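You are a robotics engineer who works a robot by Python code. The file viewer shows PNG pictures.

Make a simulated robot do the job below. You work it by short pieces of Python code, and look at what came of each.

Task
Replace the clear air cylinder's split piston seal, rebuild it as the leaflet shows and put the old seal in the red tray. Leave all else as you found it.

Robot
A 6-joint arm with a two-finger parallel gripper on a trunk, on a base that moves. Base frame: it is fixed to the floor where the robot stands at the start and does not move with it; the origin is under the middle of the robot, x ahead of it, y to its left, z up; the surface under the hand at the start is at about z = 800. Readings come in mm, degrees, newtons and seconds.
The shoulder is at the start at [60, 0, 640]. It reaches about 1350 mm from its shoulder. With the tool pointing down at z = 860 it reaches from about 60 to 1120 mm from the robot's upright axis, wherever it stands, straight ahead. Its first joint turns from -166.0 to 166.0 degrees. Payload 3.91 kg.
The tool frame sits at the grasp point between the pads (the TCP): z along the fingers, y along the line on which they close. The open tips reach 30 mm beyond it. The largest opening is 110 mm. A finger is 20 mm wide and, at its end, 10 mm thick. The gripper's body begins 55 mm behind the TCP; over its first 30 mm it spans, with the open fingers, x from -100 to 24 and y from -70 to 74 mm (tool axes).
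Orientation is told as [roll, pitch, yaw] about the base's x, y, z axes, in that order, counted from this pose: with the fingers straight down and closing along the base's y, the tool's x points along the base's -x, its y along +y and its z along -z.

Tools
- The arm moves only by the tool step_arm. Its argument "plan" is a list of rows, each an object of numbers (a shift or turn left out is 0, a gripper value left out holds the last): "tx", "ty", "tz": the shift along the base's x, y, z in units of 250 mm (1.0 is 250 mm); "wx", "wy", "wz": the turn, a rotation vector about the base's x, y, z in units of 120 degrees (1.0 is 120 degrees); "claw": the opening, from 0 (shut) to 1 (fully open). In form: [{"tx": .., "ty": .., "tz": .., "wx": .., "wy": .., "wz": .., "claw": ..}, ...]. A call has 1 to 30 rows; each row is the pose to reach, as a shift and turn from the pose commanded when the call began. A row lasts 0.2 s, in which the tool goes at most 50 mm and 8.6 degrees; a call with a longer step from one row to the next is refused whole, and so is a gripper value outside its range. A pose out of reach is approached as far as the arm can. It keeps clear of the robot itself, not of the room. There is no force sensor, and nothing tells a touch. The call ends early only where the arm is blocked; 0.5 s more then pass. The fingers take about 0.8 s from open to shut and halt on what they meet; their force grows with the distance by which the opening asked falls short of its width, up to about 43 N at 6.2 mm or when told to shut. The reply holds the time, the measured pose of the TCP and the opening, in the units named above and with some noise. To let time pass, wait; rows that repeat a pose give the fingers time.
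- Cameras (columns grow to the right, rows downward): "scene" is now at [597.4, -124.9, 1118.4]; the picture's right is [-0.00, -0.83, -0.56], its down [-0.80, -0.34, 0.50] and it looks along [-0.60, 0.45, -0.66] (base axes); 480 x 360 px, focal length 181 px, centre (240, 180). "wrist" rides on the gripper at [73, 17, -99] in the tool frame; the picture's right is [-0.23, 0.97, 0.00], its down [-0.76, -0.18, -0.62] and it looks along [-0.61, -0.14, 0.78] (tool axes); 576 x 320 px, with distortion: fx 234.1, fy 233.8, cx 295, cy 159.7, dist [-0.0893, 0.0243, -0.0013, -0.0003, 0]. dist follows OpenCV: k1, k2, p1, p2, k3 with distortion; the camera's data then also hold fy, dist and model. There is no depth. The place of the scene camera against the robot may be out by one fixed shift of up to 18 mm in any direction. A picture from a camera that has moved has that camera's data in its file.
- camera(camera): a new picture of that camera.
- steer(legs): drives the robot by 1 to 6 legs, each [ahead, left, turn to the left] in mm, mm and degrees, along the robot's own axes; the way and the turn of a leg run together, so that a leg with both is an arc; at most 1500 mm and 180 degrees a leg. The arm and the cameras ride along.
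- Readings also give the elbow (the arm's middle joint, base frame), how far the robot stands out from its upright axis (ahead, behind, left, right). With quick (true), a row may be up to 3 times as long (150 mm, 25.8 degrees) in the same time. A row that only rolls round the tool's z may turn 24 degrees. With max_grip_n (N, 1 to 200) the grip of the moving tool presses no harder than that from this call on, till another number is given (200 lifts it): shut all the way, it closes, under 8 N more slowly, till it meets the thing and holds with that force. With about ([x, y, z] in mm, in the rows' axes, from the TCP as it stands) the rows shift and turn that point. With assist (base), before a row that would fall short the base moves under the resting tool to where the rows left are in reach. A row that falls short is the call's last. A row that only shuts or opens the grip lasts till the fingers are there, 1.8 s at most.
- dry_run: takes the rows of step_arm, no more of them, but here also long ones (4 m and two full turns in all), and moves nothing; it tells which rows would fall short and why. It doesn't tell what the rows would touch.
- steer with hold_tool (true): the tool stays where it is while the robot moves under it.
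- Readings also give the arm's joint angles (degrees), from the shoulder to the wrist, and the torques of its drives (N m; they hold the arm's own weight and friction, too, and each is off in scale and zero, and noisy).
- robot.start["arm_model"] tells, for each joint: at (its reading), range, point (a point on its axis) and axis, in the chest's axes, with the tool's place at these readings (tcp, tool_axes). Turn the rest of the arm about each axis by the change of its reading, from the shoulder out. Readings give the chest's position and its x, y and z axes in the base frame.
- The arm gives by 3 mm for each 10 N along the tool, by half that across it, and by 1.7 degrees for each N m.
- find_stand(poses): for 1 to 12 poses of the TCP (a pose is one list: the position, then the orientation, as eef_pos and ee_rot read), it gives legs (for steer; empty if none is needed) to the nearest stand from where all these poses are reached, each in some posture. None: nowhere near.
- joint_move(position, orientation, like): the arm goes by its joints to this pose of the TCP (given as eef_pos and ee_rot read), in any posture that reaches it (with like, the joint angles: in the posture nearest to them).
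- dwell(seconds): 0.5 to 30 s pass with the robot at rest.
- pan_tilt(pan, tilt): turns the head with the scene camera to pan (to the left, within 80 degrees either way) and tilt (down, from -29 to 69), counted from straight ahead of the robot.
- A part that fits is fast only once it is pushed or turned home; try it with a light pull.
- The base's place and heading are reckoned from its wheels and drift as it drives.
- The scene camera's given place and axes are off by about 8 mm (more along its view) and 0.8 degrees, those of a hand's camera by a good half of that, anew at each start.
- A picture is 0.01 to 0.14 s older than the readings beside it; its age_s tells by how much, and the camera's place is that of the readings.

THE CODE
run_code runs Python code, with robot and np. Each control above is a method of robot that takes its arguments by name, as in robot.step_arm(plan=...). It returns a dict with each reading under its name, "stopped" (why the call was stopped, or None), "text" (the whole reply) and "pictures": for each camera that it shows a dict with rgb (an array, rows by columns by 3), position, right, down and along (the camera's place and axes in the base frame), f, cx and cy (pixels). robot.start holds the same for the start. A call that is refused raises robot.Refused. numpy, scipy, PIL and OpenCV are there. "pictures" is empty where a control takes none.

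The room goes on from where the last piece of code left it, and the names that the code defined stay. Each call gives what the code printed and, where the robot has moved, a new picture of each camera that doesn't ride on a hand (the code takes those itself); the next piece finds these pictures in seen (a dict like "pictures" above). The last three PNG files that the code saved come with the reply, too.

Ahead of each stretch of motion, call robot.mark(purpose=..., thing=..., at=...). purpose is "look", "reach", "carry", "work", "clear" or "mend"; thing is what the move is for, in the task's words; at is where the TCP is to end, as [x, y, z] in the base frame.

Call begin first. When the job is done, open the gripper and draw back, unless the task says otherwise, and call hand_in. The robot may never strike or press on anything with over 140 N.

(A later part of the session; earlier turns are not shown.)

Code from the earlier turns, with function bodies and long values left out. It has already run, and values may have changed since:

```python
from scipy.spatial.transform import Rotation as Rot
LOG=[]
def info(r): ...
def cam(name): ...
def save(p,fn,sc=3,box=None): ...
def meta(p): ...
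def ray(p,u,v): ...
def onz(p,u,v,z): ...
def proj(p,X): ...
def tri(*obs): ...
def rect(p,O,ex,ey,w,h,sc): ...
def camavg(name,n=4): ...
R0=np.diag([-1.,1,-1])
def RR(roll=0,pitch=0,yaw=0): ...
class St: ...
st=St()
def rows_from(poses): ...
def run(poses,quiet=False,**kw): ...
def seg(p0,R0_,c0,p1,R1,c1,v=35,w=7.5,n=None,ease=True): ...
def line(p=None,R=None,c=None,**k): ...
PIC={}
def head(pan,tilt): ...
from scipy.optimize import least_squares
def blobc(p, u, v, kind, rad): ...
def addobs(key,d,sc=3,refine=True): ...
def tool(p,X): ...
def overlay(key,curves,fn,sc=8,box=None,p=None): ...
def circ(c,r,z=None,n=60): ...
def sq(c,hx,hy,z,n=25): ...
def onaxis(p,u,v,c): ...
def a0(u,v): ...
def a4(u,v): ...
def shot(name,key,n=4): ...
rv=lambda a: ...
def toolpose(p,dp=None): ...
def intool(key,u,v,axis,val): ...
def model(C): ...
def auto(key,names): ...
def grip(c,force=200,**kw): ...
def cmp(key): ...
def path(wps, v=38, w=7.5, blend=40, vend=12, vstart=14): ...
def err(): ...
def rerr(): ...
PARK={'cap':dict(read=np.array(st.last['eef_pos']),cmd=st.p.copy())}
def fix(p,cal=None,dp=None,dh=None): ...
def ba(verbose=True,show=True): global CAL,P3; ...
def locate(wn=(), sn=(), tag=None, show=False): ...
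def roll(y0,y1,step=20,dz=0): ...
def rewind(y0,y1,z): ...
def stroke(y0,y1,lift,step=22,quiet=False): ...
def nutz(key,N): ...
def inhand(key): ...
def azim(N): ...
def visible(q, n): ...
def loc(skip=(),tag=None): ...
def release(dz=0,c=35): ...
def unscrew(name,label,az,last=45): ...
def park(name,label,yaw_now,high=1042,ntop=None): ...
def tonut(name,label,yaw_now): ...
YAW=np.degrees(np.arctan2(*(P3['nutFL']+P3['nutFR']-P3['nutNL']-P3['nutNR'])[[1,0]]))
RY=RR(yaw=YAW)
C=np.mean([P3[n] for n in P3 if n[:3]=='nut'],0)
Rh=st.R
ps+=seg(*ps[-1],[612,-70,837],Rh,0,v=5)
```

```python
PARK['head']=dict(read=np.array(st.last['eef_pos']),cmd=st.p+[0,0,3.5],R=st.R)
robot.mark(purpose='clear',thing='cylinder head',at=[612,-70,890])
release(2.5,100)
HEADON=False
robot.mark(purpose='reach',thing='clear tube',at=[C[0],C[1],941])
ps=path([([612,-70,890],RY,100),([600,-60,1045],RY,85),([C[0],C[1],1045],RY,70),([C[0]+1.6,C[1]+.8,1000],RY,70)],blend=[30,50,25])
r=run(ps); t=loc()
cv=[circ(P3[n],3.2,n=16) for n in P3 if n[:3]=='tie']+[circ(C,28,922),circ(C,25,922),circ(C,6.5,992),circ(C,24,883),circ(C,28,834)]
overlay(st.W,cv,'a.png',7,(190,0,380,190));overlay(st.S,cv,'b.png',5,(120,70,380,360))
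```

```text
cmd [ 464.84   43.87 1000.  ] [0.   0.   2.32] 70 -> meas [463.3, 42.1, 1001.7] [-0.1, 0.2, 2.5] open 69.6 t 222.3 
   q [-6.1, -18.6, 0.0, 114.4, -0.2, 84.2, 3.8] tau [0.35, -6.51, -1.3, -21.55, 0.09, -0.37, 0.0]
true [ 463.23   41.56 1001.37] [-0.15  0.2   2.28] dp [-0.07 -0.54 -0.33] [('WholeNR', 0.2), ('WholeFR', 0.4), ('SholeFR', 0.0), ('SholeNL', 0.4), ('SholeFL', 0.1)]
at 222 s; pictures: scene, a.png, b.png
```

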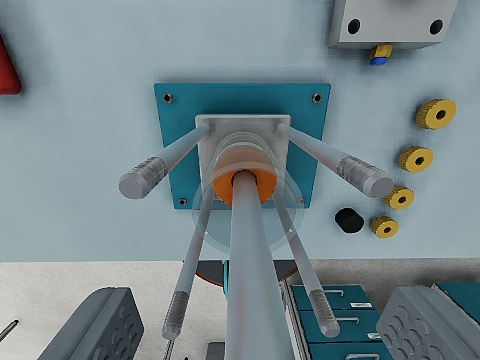

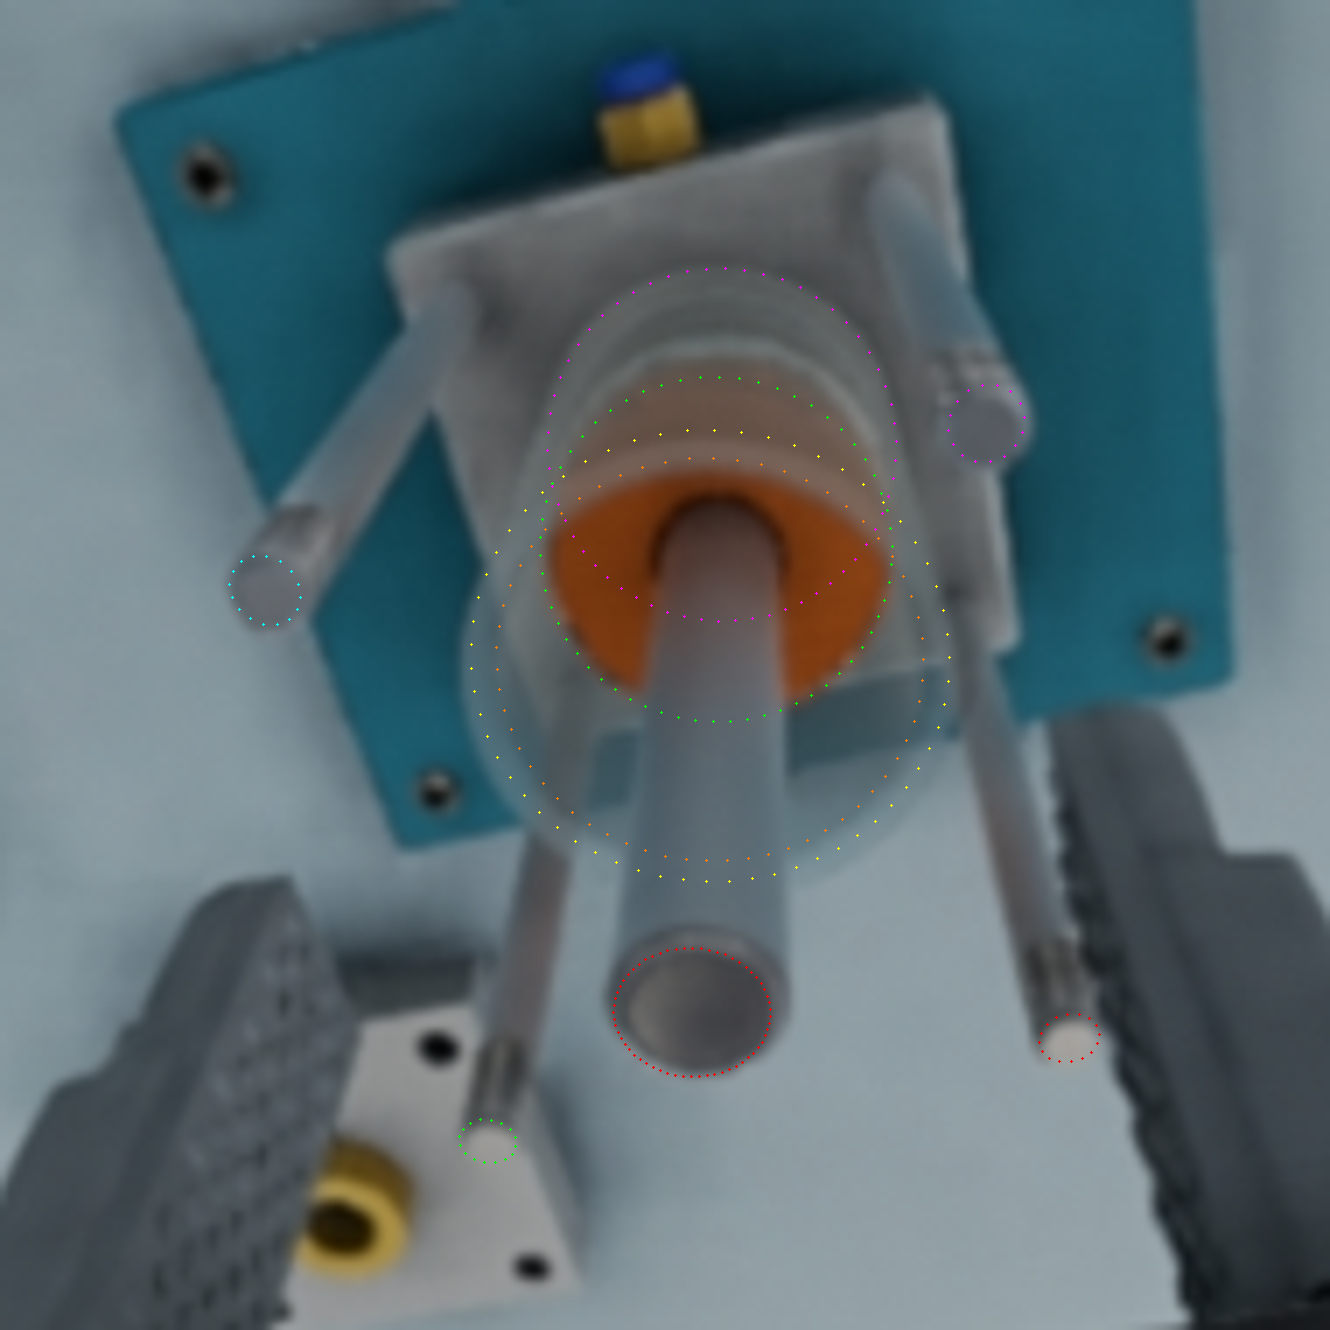

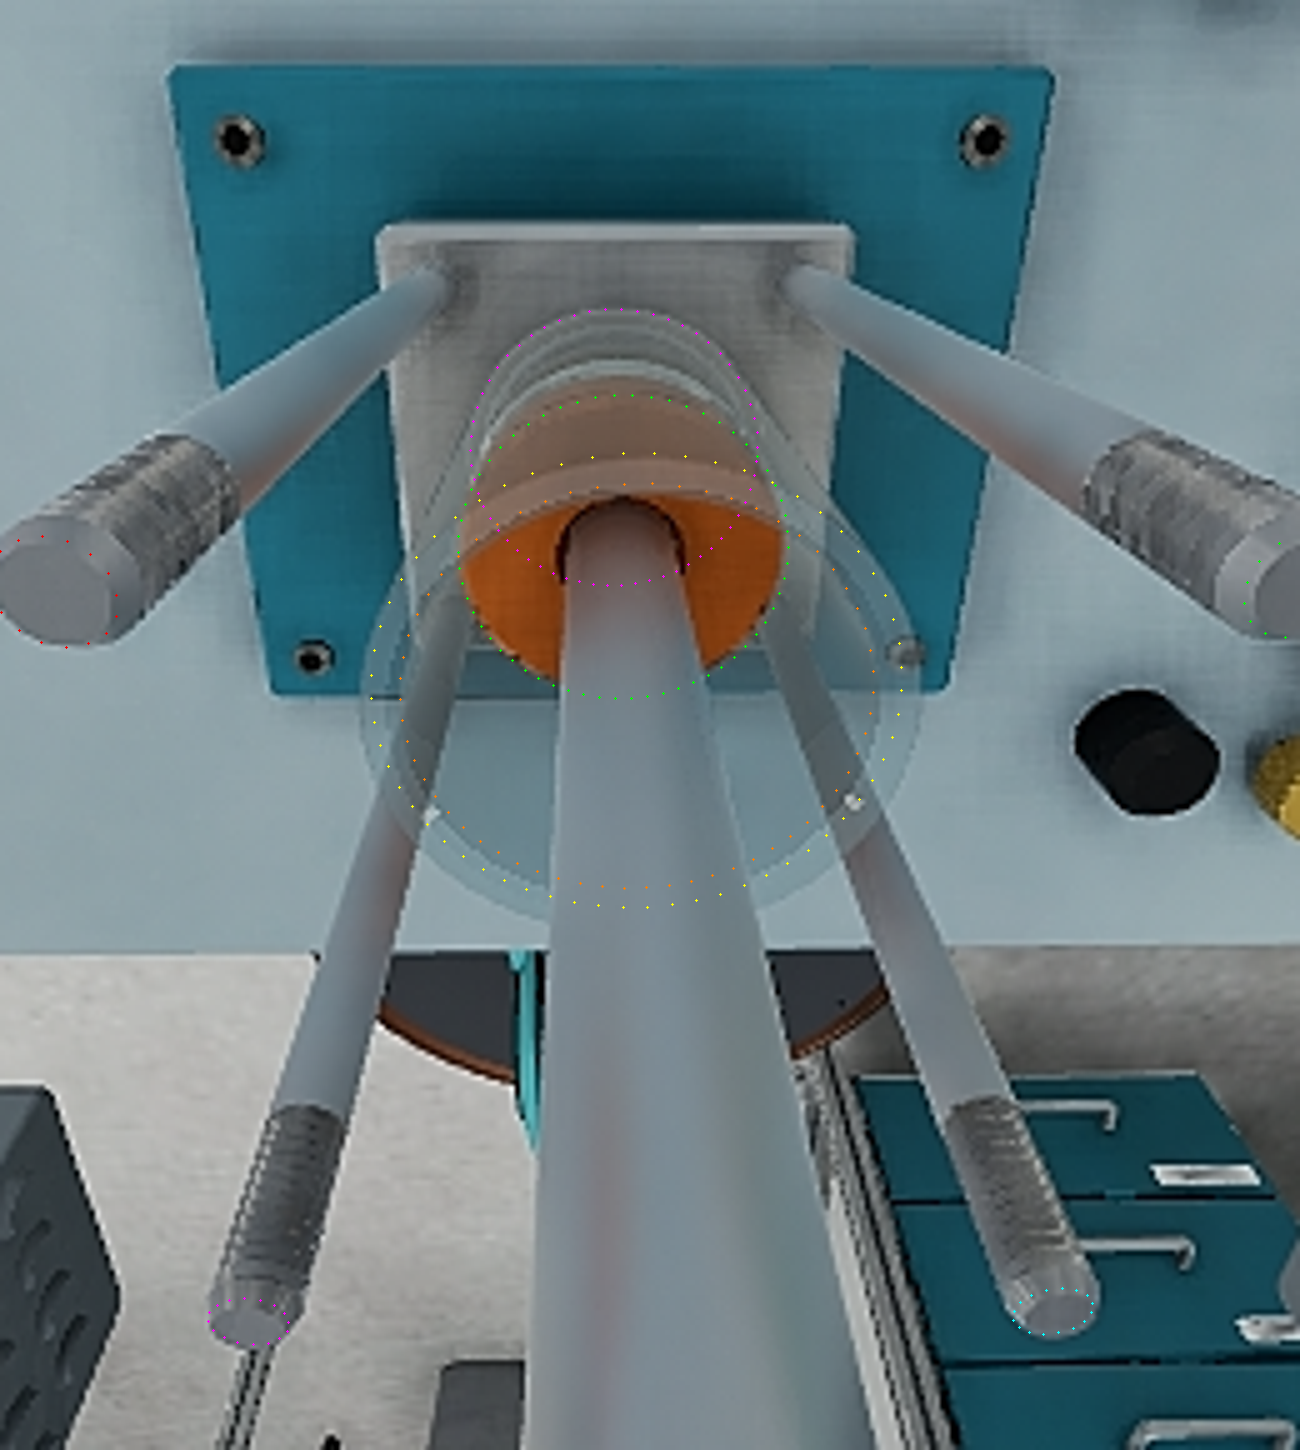

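```python
t=st.t
r=run(line(st.p+np.r_[(C-t)[:2]*.6,941.5-t[2]],c=66,v=12)); t=loc()
cv=[circ(C,28,926),circ(C,25,926),circ(C,24,883),circ(C,28,834)]
overlay(st.W,cv,'a.png',5,(170,0,420,210));overlay(st.S,cv,'b.png',3)
```

```text
cmd [464.84  44.77 940.13] [0.   0.   2.32] 66.0 -> meas [463.3, 45.0, 943.0] [-0.2, 0.1, 2.5] open 66.9 t 224.3 
   q [-6.3, -18.1, 0.0, 120.2, -0.2, 77.9, 4.1] tau [-0.03, -8.41, -2.12, -20.85, 0.0, -0.31, 0.17]
true [463.64  43.56 942.42] [-0.29  0.07  2.26] dp [ 0.34 -1.44 -0.58] [('WholeNR', 0.3), ('SholeFR', 0.1), ('SholeNL', 0.4), ('SholeFL', 0.1)]
at 224 s; pictures: scene, a.png, b.png
```

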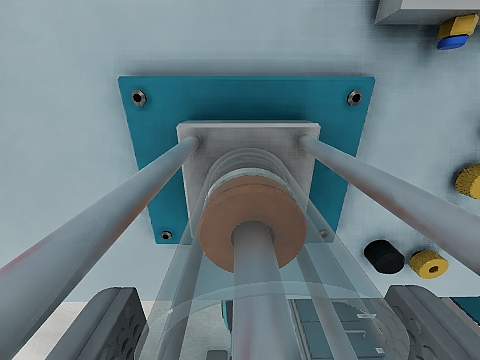

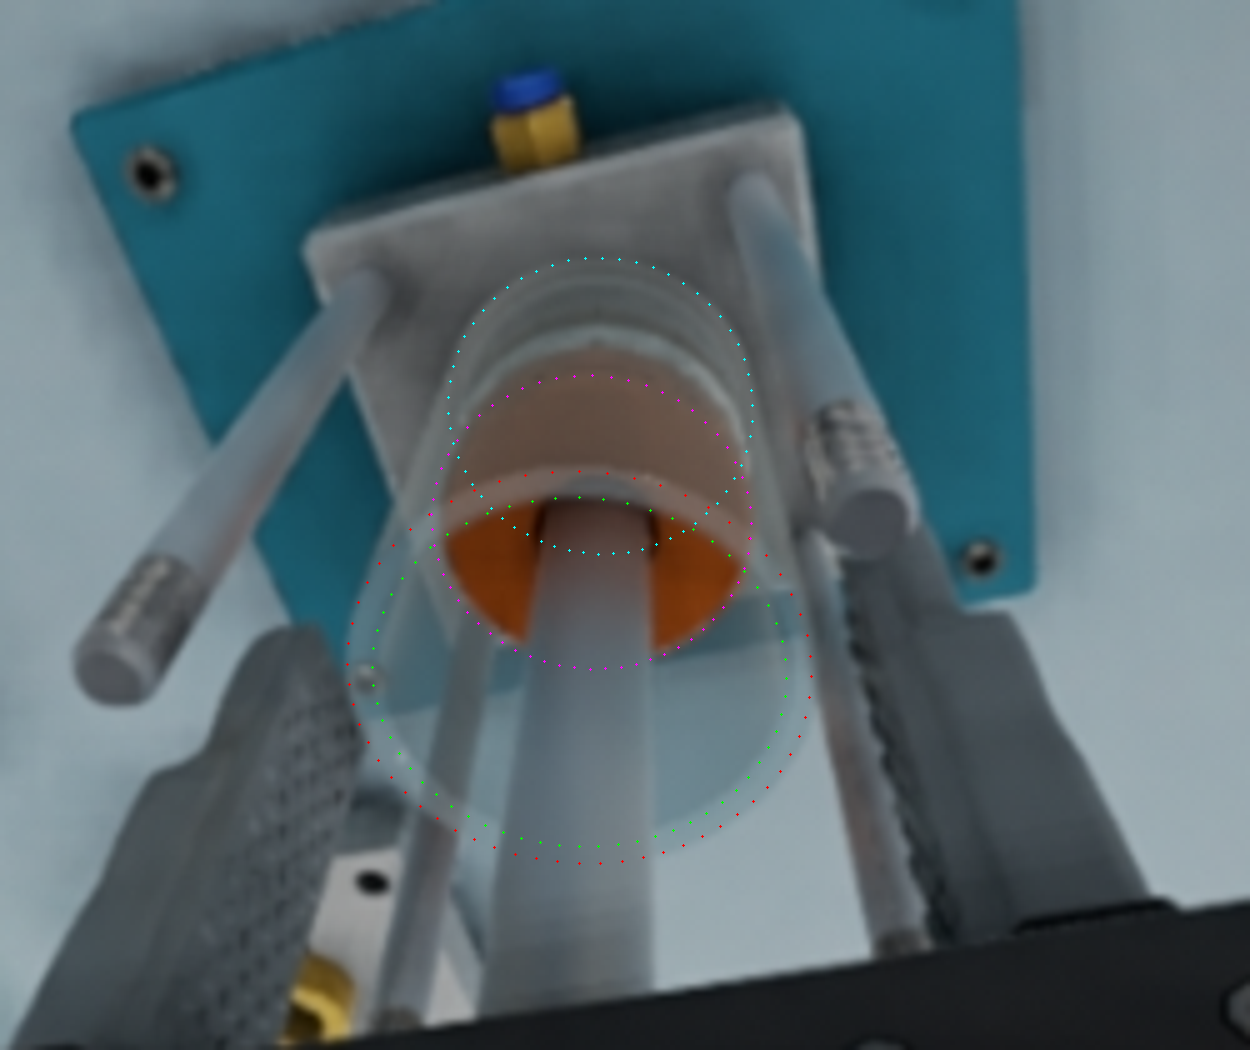

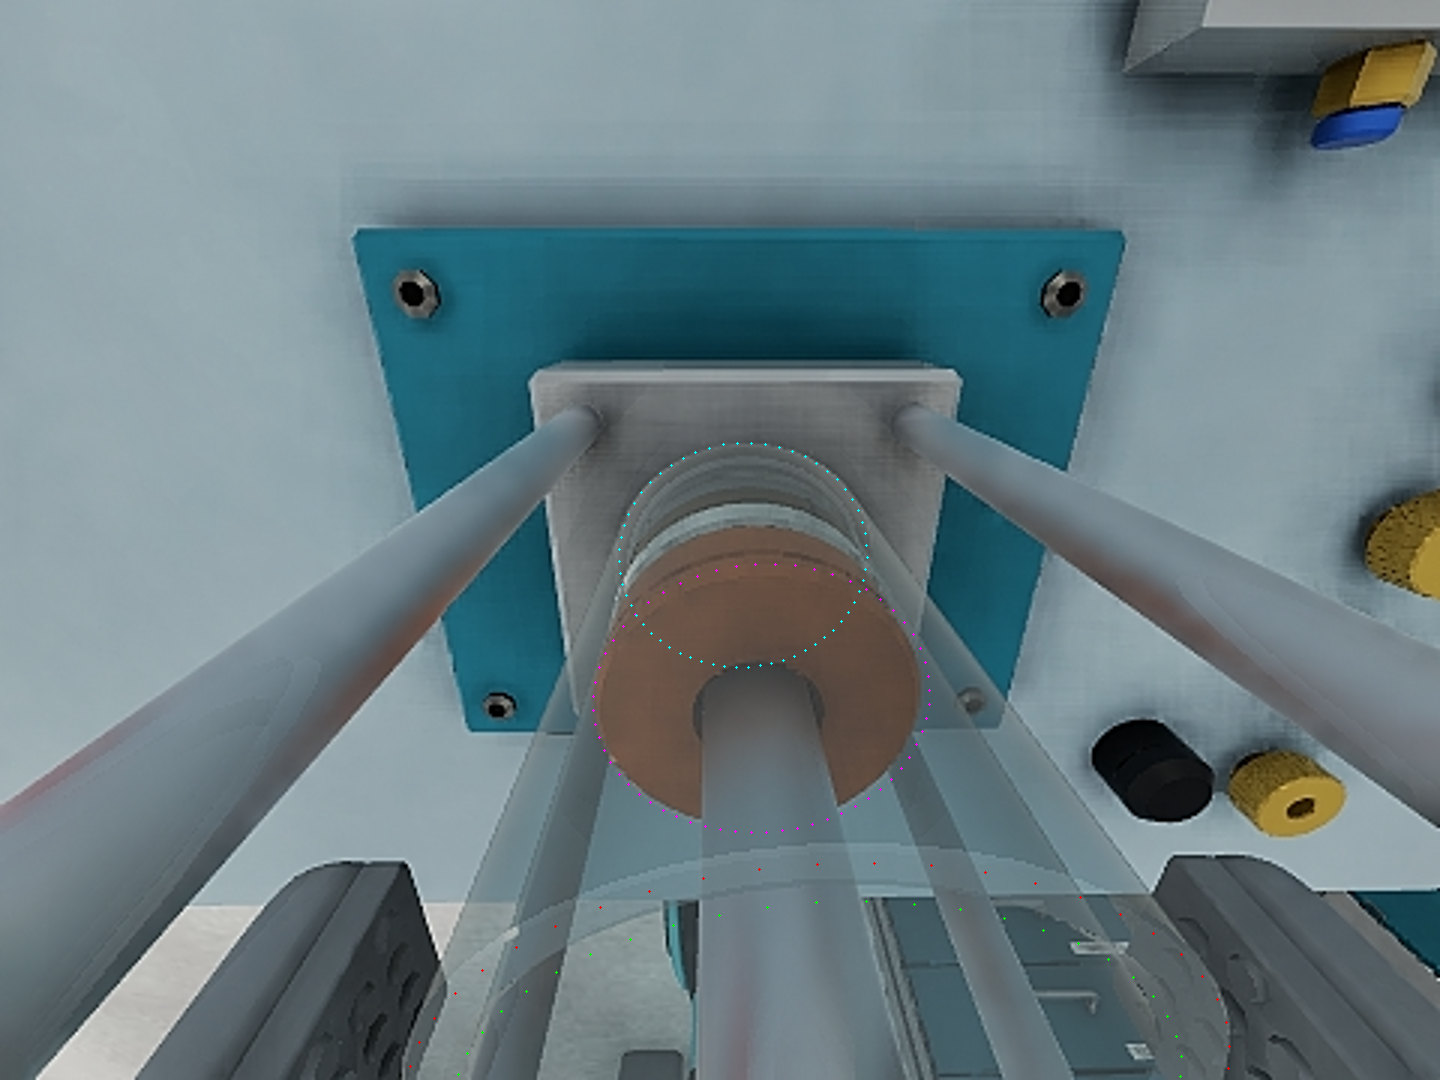

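```python
robot.mark(purpose='work',thing='clear tube',at=[C[0],C[1],967])
p=st.p+[-.2,-.5,-.8]
r=run([(p,st.R,61),(p,st.R,0)],max_grip_n=35); t=loc(tag='tubegrip'); TUBEREF=dict(t=st.t.copy(),R=st.tR,cmd=st.p.copy())
r=run(line(st.p+[0,0,25],v=5)); t=loc()
dz=st.t[2]-TUBEREF['t'][2]
cv=[circ(C,28,925+dz),circ(C,25,925+dz),circ(C,24,883),circ(C,28,834+dz)]
overlay(st.W,cv,'a.png',5,(170,0,420,210));overlay(st.S,cv,'b.png',3)
```

```text
cmd [464.64  44.27 939.33] [0.   0.   2.32] 0 -> meas [463.1, 44.3, 940.9] [-0.2, 0.2, 2.5] open 57.4 t 225.3 
   q [-6.3, -18.1, 0.0, 120.3, -0.2, 77.8, 4.1] tau [0.46, -7.47, -1.7, -20.55, 0.08, -0.43, 0.17]
true [463.51  43.54 941.41] [-0.27  0.16  2.28] dp [ 0.41 -0.76  0.51] [('WholeNR', 0.3), ('SholeFR', 0.2), ('SholeNL', 0.3), ('SholeFL', 0.0)]
cmd [464.64  44.27 964.33] [0.   0.   2.32] 0.0 -> meas [463.3, 44.3, 964.4] [-0.2, 0.2, 2.5] open 56.8 t 227.3 
   q [-6.2, -18.4, 0.0, 118.0, -0.2, 80.4, 4.0] tau [-0.4, -6.93, -1.09, -21.66, 0.12, -0.19, 0.1]
true [463.23  42.85 964.32] [-0.28  0.19  2.27] dp [-0.07 -1.45 -0.08] [('WholeNR', 0.3), ('SholeFR', 0.1), ('SholeNL', 0.3), ('SholeFL', 0.1)]
at 227 s; pictures: scene, a.png, b.png
```

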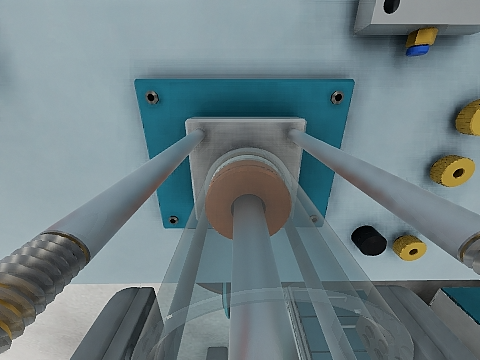

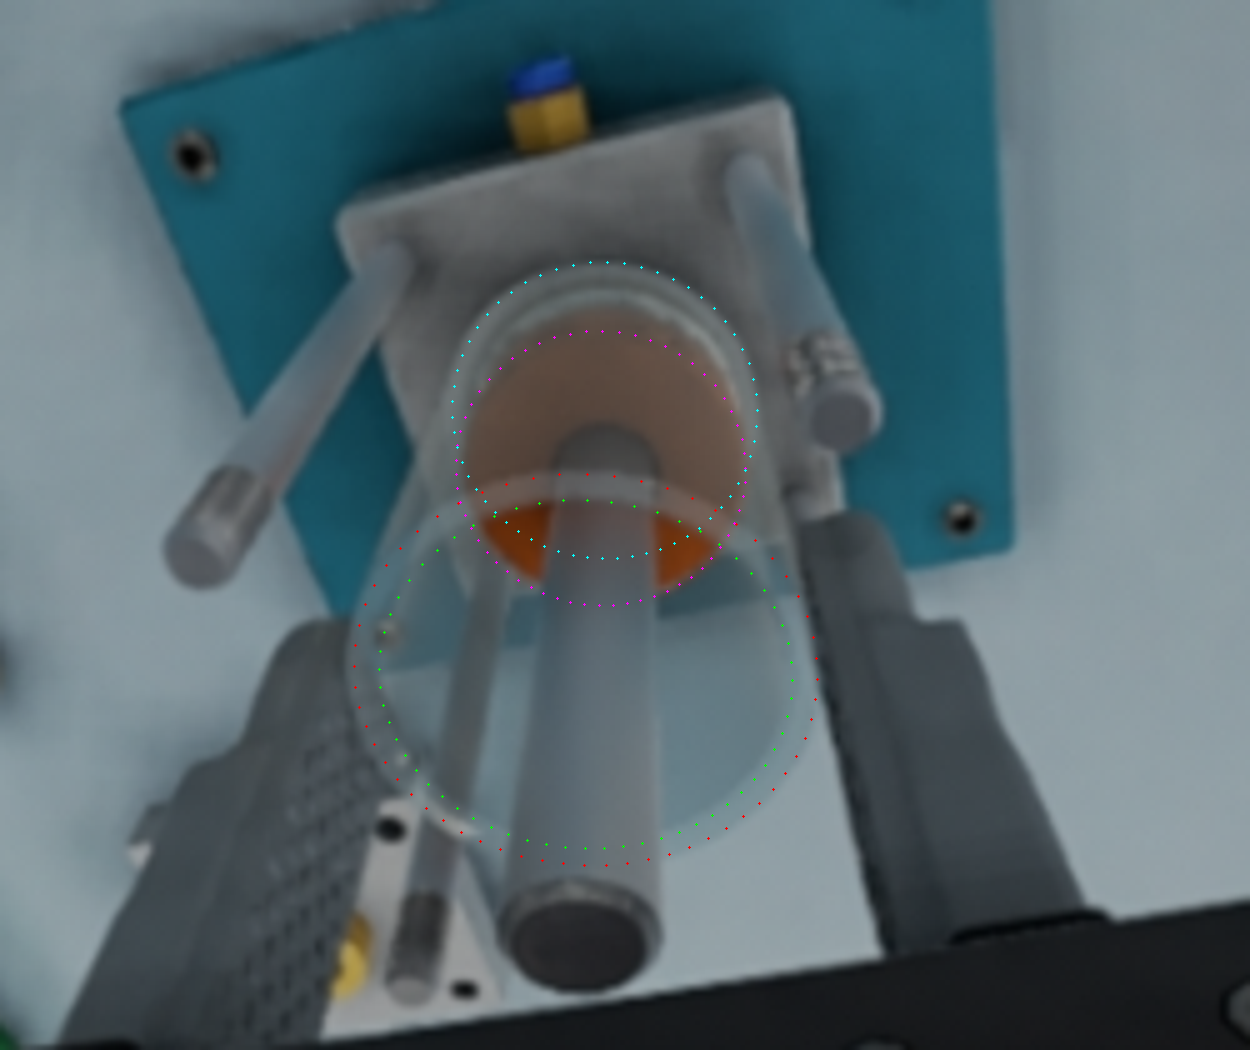

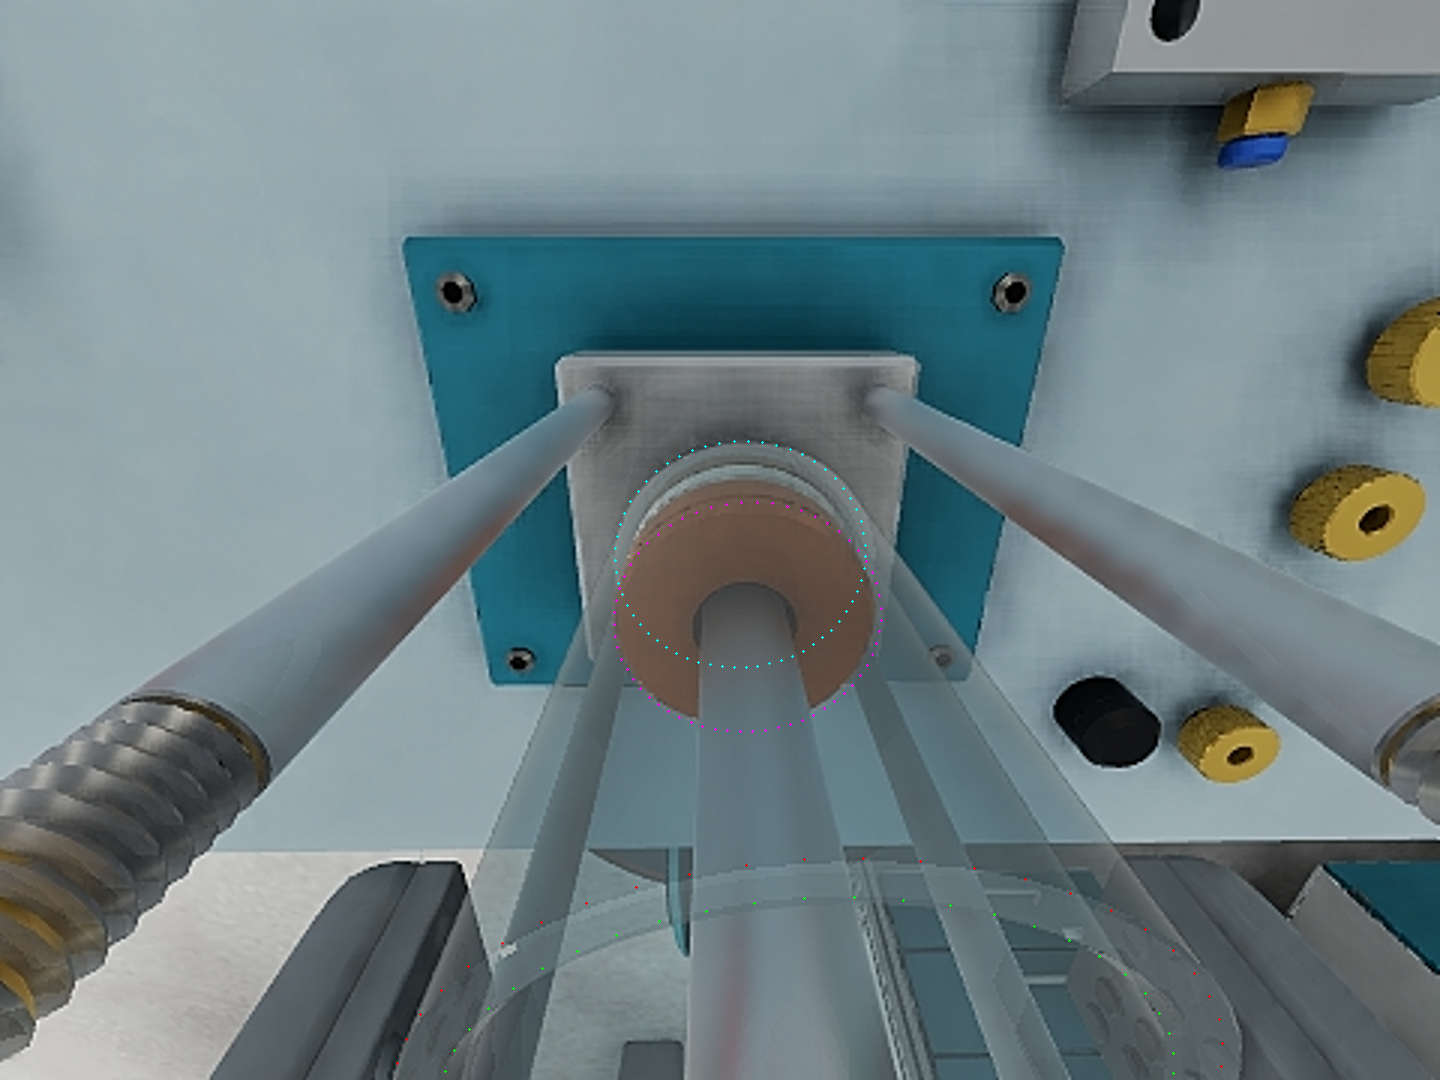

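```python
robot.mark(purpose='carry',thing='clear tube',at=[615,75,908])
p0=st.p.copy()
ps=line(p0+[0,.2,35],v=8,ease=False)
sv=(st.p.copy(),st.R,st.c); st.p=ps[-1][0]
ps+=path([([p0[0],p0[1],1128],None,None),([615,75,1125],None,None),([615,75,922],None,None)],blend=[18,55],vstart=16,vend=14); st.p=sv[0]
ps+=seg(*ps[-1],[615,75,906],st.R,0,v=5)
print(len(ps)); r=run(ps)
shot('scene','S17');shot('wrist','W17');save(PIC['W17'],'a.png',2);save(PIC['S17'],'b.png',2)
```

```text
27
cmd [615.  75. 906.] [0.   0.   2.32] 0.0 -> meas [613.6, 75.2, 907.6] [-0.2, 0.3, 2.5] open 56.8 t 233.0 
   q [-7.8, -2.5, 0.0, 109.9, -0.2, 72.6, 5.6] tau [0.33, -24.22, -1.44, -20.18, 0.13, -0.36, 0.22]
at 233 s; pictures: scene, a.png, b.png
```

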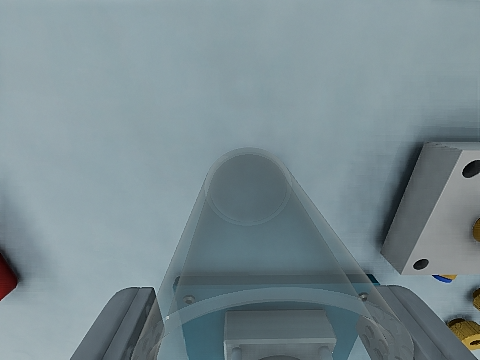

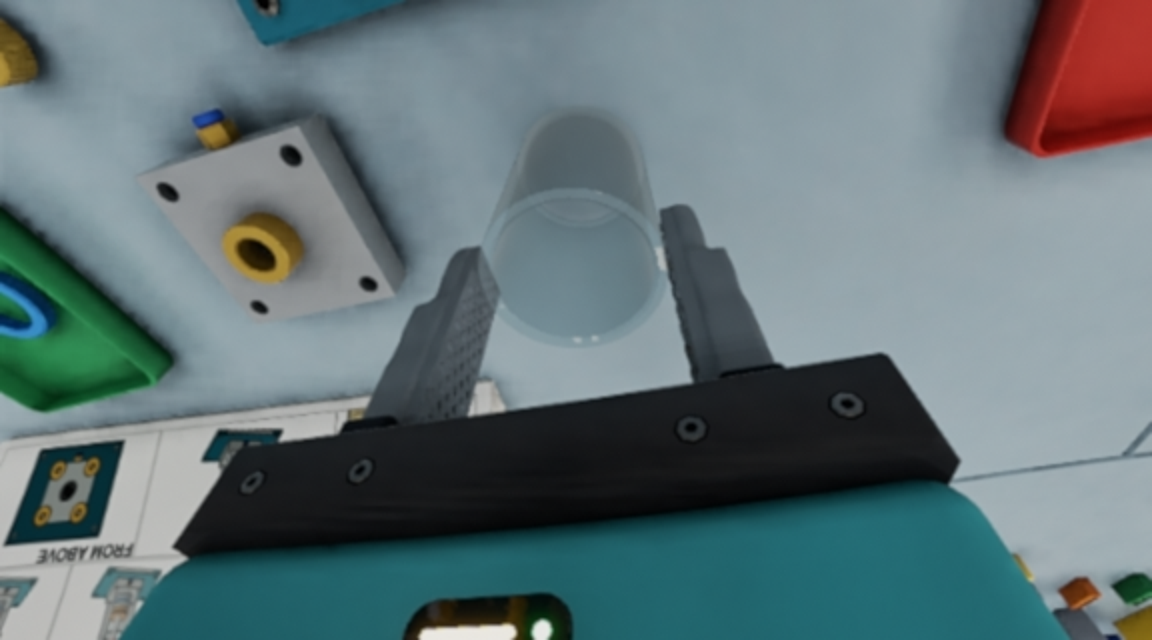

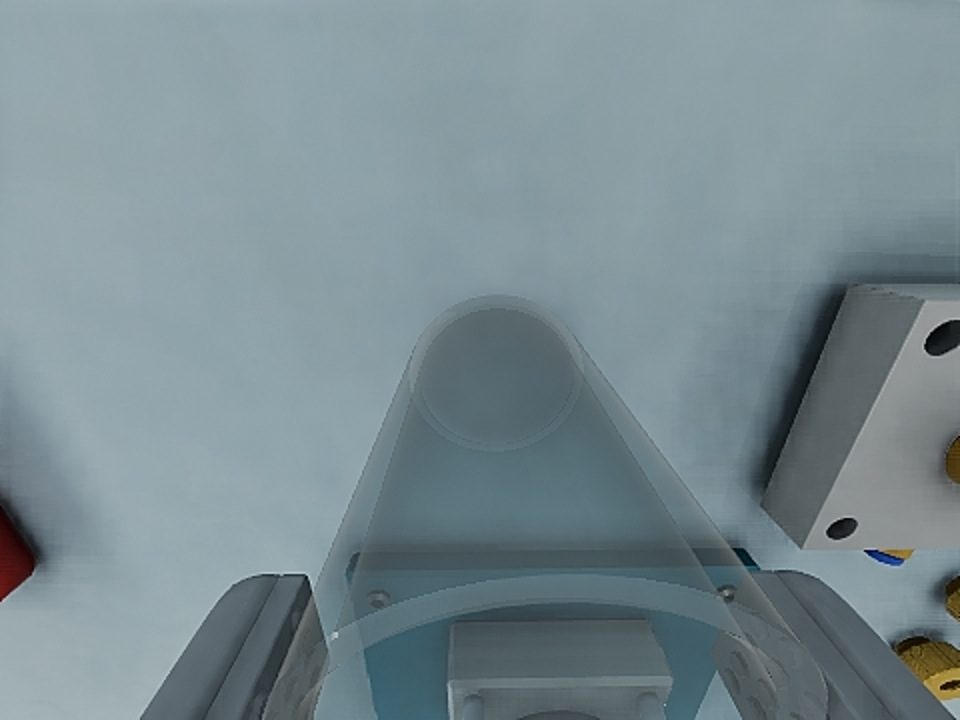

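```python
seen_=set()
for p,R,c,r in LOG:
    y=round(r['ee_rot'][2])
    if y in seen_: continue
    seen_.add(y); print(y,round(r['stands out'][0]+r['robot x, y, heading'][0]-r['eef_pos'][0],1),r['head pan, tilt'],r['opening'],r['stands out'])
AM=robot.start['arm_model'];CH=np.array([62,0.7,639.2])
def fk(q,all=False):
    R=Rot.identity();t=np.zeros(3);pts=[]
    for i in range(7):
        a=np.array(AM['axis'][i]);pt=np.array(AM['point'][i]);pts.append(R.apply(pt)+t+CH)
        if i==2: continue
        r_=Rot.from_rotvec(a/np.linalg.norm(a)*np.radians(q[i]-AM['at'][i])); t=t+R.apply(pt-r_.apply(pt)); R=R*r_
    P=R.apply(AM['tcp'])+t+CH; M=R.as_matrix()@np.array(AM['tool_axes']).T@R0
    return (P,Rot.from_matrix(M),pts) if all else (P,Rot.from_matrix(M))
def ik(p,R,q0):
    idx=[0,1,3,4,5,6]
    def f(x):
        q=np.zeros(7);q[idx]=x;P,M=fk(q);return np.r_[P-p,np.degrees((M*R.inv()).as_rotvec())*3]
    so=least_squares(f,np.array(q0,float)[idx]);q=np.zeros(7);q[idx]=so.x;return q,so.cost
q=st.last['joint angles'];P,M=fk(q);print(P,M.as_euler('xyz',degrees=True),st.last['eef_pos'])
def RT(az,th,flip=False):
    # fingers point toward azimuth az, th from straight down; flip: wrist camera on top
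    return RR(yaw=az)*RR(pitch=-th)*(RR(yaw=180) if flip else RR())
for az in (YAW-45,YAW+45,YAW+135,YAW-135):
  for flip in (0,1):
    for z in (870,1030):
        R=RT(az,56,flip);p=np.r_[C[:2],z]-R.apply([0,0,-30])
        q,c=ik(p,R,[-10,-30,0,130,-60*np.sign(-az) if abs(az)<90 else 0,50,0 if not flip else 120]);print(round(az),flip,z,np.round(q),round(c,2))
```

```text
0 119.5 [45.0, 9.9] 70.1 [559.0, 305.0, 305.0, 305.0]
2 115.5 [0.0, 22.0] 44.1 [580.0, 305.0, 305.0, 305.0]
3 116.1 [0.0, 22.0] 38.1 [579.0, 305.0, 305.0, 305.0]
-162 99.6 [0.0, 22.0] 36.2 [531.0, 305.0, 305.0, 305.0]
162 91.0 [0.0, 22.0] 26.0 [524.0, 305.0, 305.0, 305.0]
20 117.7 [0.0, 22.0] 26.5 [537.0, 305.0, 305.0, 305.0]
-155 96.9 [0.0, 22.0] 34.6 [593.0, 305.0, 305.0, 305.0]
175 99.0 [0.0, 22.0] 26.6 [594.0, 305.0, 305.0, 305.0]
-156 97.0 [0.0, 22.0] 33.7 [593.0, 305.0, 305.0, 305.0]
55 92.0 [0.0, 22.0] 26.9 [588.0, 305.0, 305.0, 305.0]
176 98.4 [0.0, 22.0] 26.9 [593.0, 305.0, 305.0, 305.0]
-164 100.4 [0.0, 22.0] 34.5 [597.0, 305.0, 305.0, 305.0]
166 93.6 [0.0, 22.0] 26.1 [593.0, 305.0, 305.0, 305.0]
-163 99.9 [0.0, 22.0] 26.3 [598.0, 305.0, 305.0, 305.0]
167 94.0 [0.0, 22.0] 26.2 [592.0, 305.0, 305.0, 305.0]
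-154 96.5 [0.0, 22.0] 35.4 [527.0, 305.0, 305.0, 305.0]
177 98.2 [0.0, 22.0] 26.6 [531.0, 305.0, 305.0, 305.0]
[611.13  76.05 910.84] [-0.23 -0.15  2.26] [613.6, 75.2, 907.6]
-43 0 870 [-34. -24.   0. 140. -63.  65. 106.] 0.0
-43 0 1030 [-34. -28.   0. 125. -57.  75.  89.] 0.0
-43 1 870 [-34. -24.   0. 140. -63.  65. 286.] 0.0
-43 1 1030 [-34. -28.   0. 125. -57.  75. 269.] 0.0
47 0 870 [  20.  -27.    0.  142.   64.   59. -101.] 0.0
47 0 1030 [ 20. -30.   0. 127.  56.  68. -83.] 0.0
47 1 870 [ 20. -27.   0. 142.  64.  59.  79.] 0.0
47 1 1030 [ 20. -30.   0. 127.  56.  68.  97.] 0.0
137 0 870 [   9.    1.    0.  119.   29.  109. -150.] 0.0
137 0 1030 [   9.   -3.    0.  106.   33.  124. -140.] 0.0
137 1 870 [  9.   1.   0. 119.  29. 109.  30.] 0.0
137 1 1030 [  9.  -3.   0. 106.  33. 124.  40.] 0.0
-133 0 870 [-19.   2.   0. 117. -25. 111. 154.] 0.0
-133 0 1030 [-19.  -2.   0. 105. -29. 126. 145.] 0.0
-133 1 870 [-19.   2.   0. 117. -25. 111. -26.] 0.0
-133 1 1030 [-19.  -2.   0. 105. -29. 126. -35.] 0.0
at 233 s; pictures: none, as the robot has not moved
```

```python
PARK['tube']=dict(read=np.array(st.last['eef_pos']),cmd=st.p.copy(),R=st.R)
robot.mark(purpose='clear',thing='clear tube',at=[615,75,960])
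run([(st.p,st.R,70)]*3,quiet=True,max_grip_n=200)
robot.mark(purpose='reach',thing='orange piston cap',at=[445,62,895])
ps=path([([615,75,965],RY,68),([590,85,1070],RT(0,10),62),([480,120,1085],RT(0,27),58)],blend=[30,50])
r=run(ps)
def sup():
    r=st.last;return round(r['stands out'][0]+r['robot x, y, heading'][0]-r['eef_pos'][0],1)
print('finger corner would be',30*np.sin(np.radians(27))+10*np.cos(np.radians(27)),'head',st.last['head pan, tilt'],sup())
shot('scene','S18');shot('wrist','W18');save(PIC['W18'],'a.png',3)
head(0,45);print(45,sup()); shot('scene','S19');save(PIC['S19'],'b.png',3)
head(0,69);print(69,sup())
```

```text
cmd [ 480.  120. 1085.] [  0. -27.   0.] 58 -> meas [480.4, 118.5, 1086.4] [-0.3, -26.8, -0.1] open 58.0 t 236.6 
   q [-20.3, -23.9, 0.0, 111.5, -10.1, 67.3, 22.3] tau [0.93, -1.98, -1.37, -20.83, 0.0, -0.71, 0.09]
finger corner would be 22.52978023407008 head [0.0, 22.0] 63.6
45 53.2
69 53.2
at 239 s; pictures: scene, a.png, b.png
```

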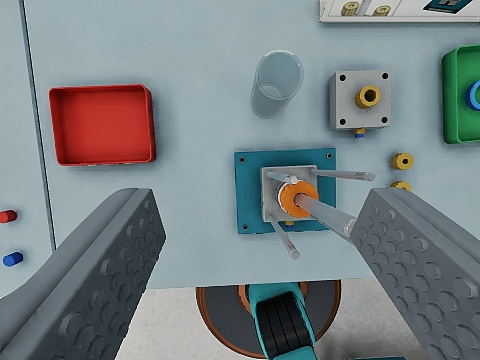

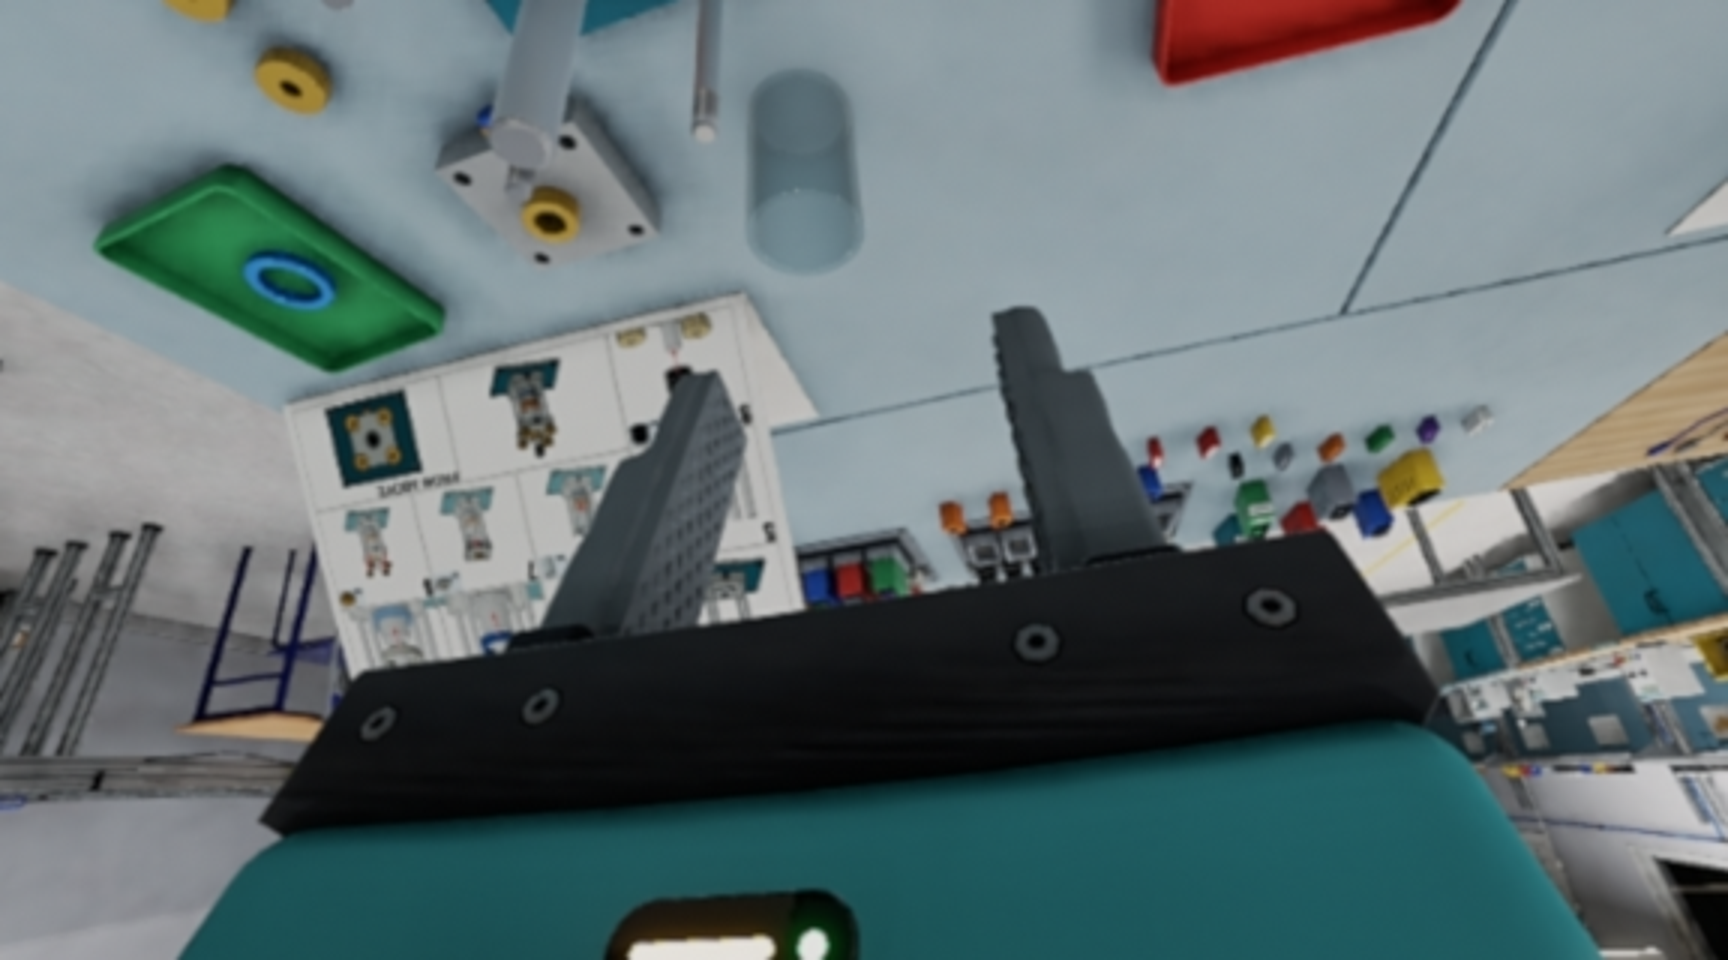

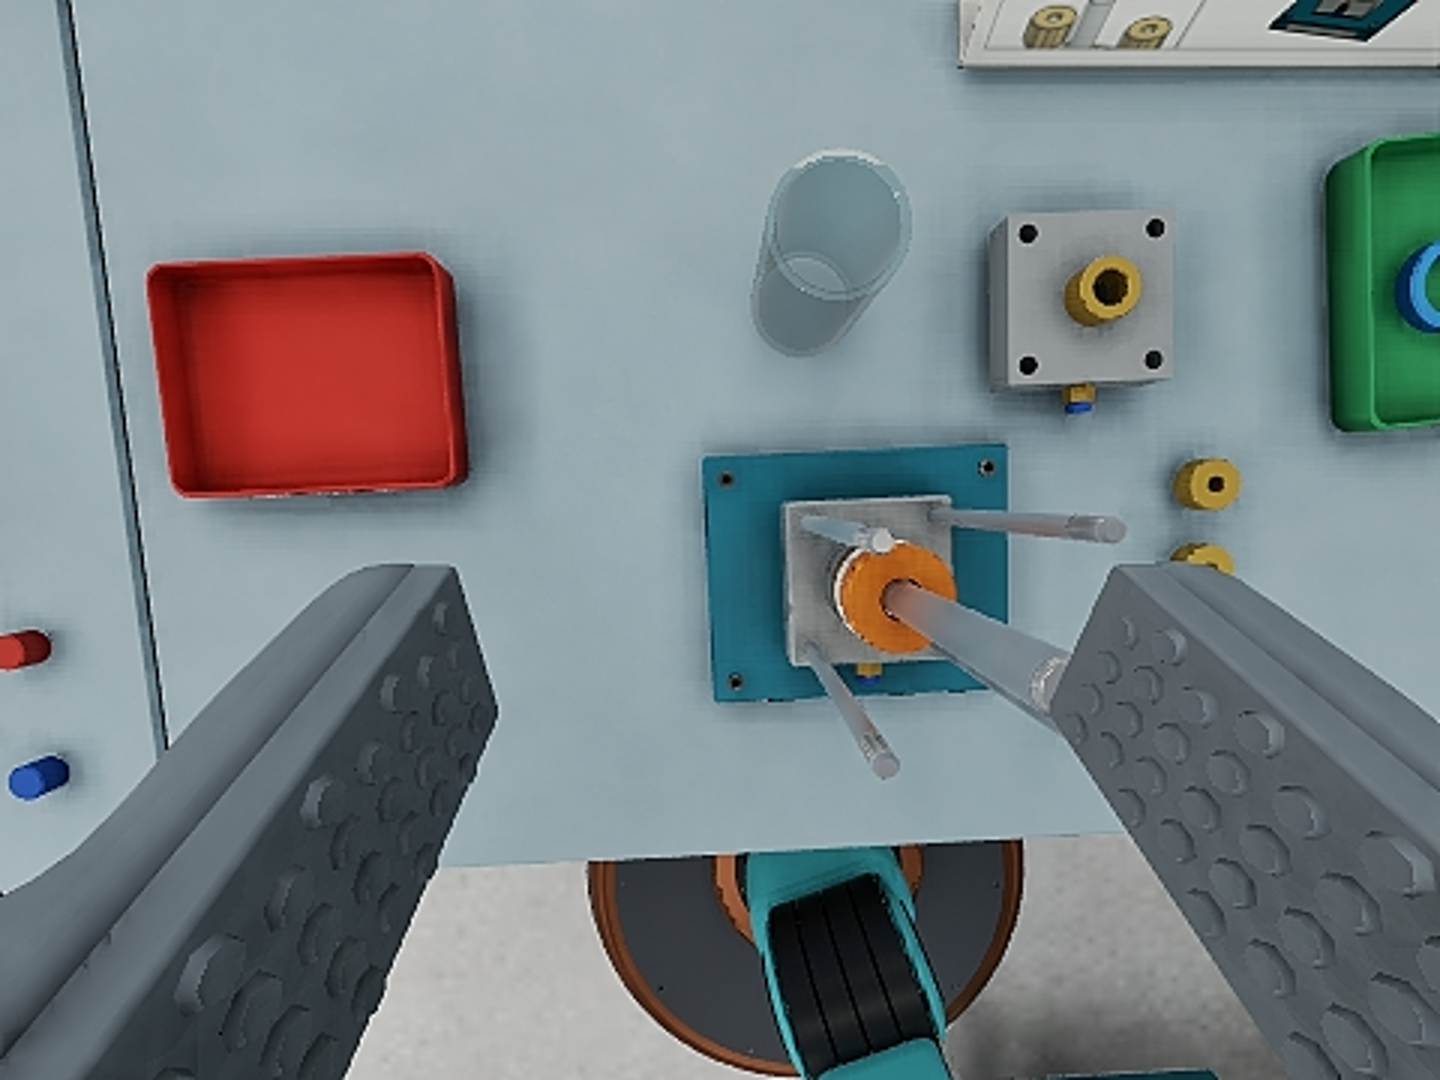

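```python
head(80,69);print(80,69,sup(),st.last['stands out'])
```

```text
80 69 53.2 [535.0, 305.0, 305.0, 305.0]
at 240 s; pictures: scene
```

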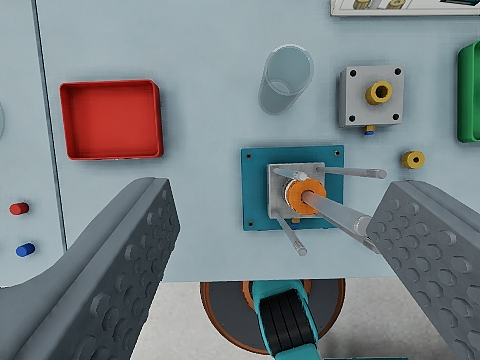

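```python
print(st.last['text']); print(PIC['S19']['head'])
head(0,30);print(st.last['head pan, tilt'],sup())
```

```text
clock: 239.7
eef_pos: [480.8, 118.4, 1086.1]
ee_rot: [-0.2, -26.8, -0.1]
opening: 58.0
joint angles: [-20.2, -23.9, 0.0, 111.5, -10.0, 67.3, 22.2]
joint torques: [0.85, -2.5, -0.93, -21.63, -0.15, -0.83, 0.11]
elbow: [-125.2, -66.3, 1200.2]
robot x, y, heading: [-1.0, 1.1, 0.1]
stands out: [535.0, 305.0, 305.0, 305.0]
chest position: [60.4, 0.5, 639.6]
chest axes: [[1.0, 0.0, -0.001], [0.0, 1.0, 0.0], [0.001, 0.0, 1.0]]
head pan, tilt: [1.6, 30.9]
cut short: leg 1
(0.0, 30.1)
[0.1, 29.9] 53.2
at 241 s; pictures: scene
```

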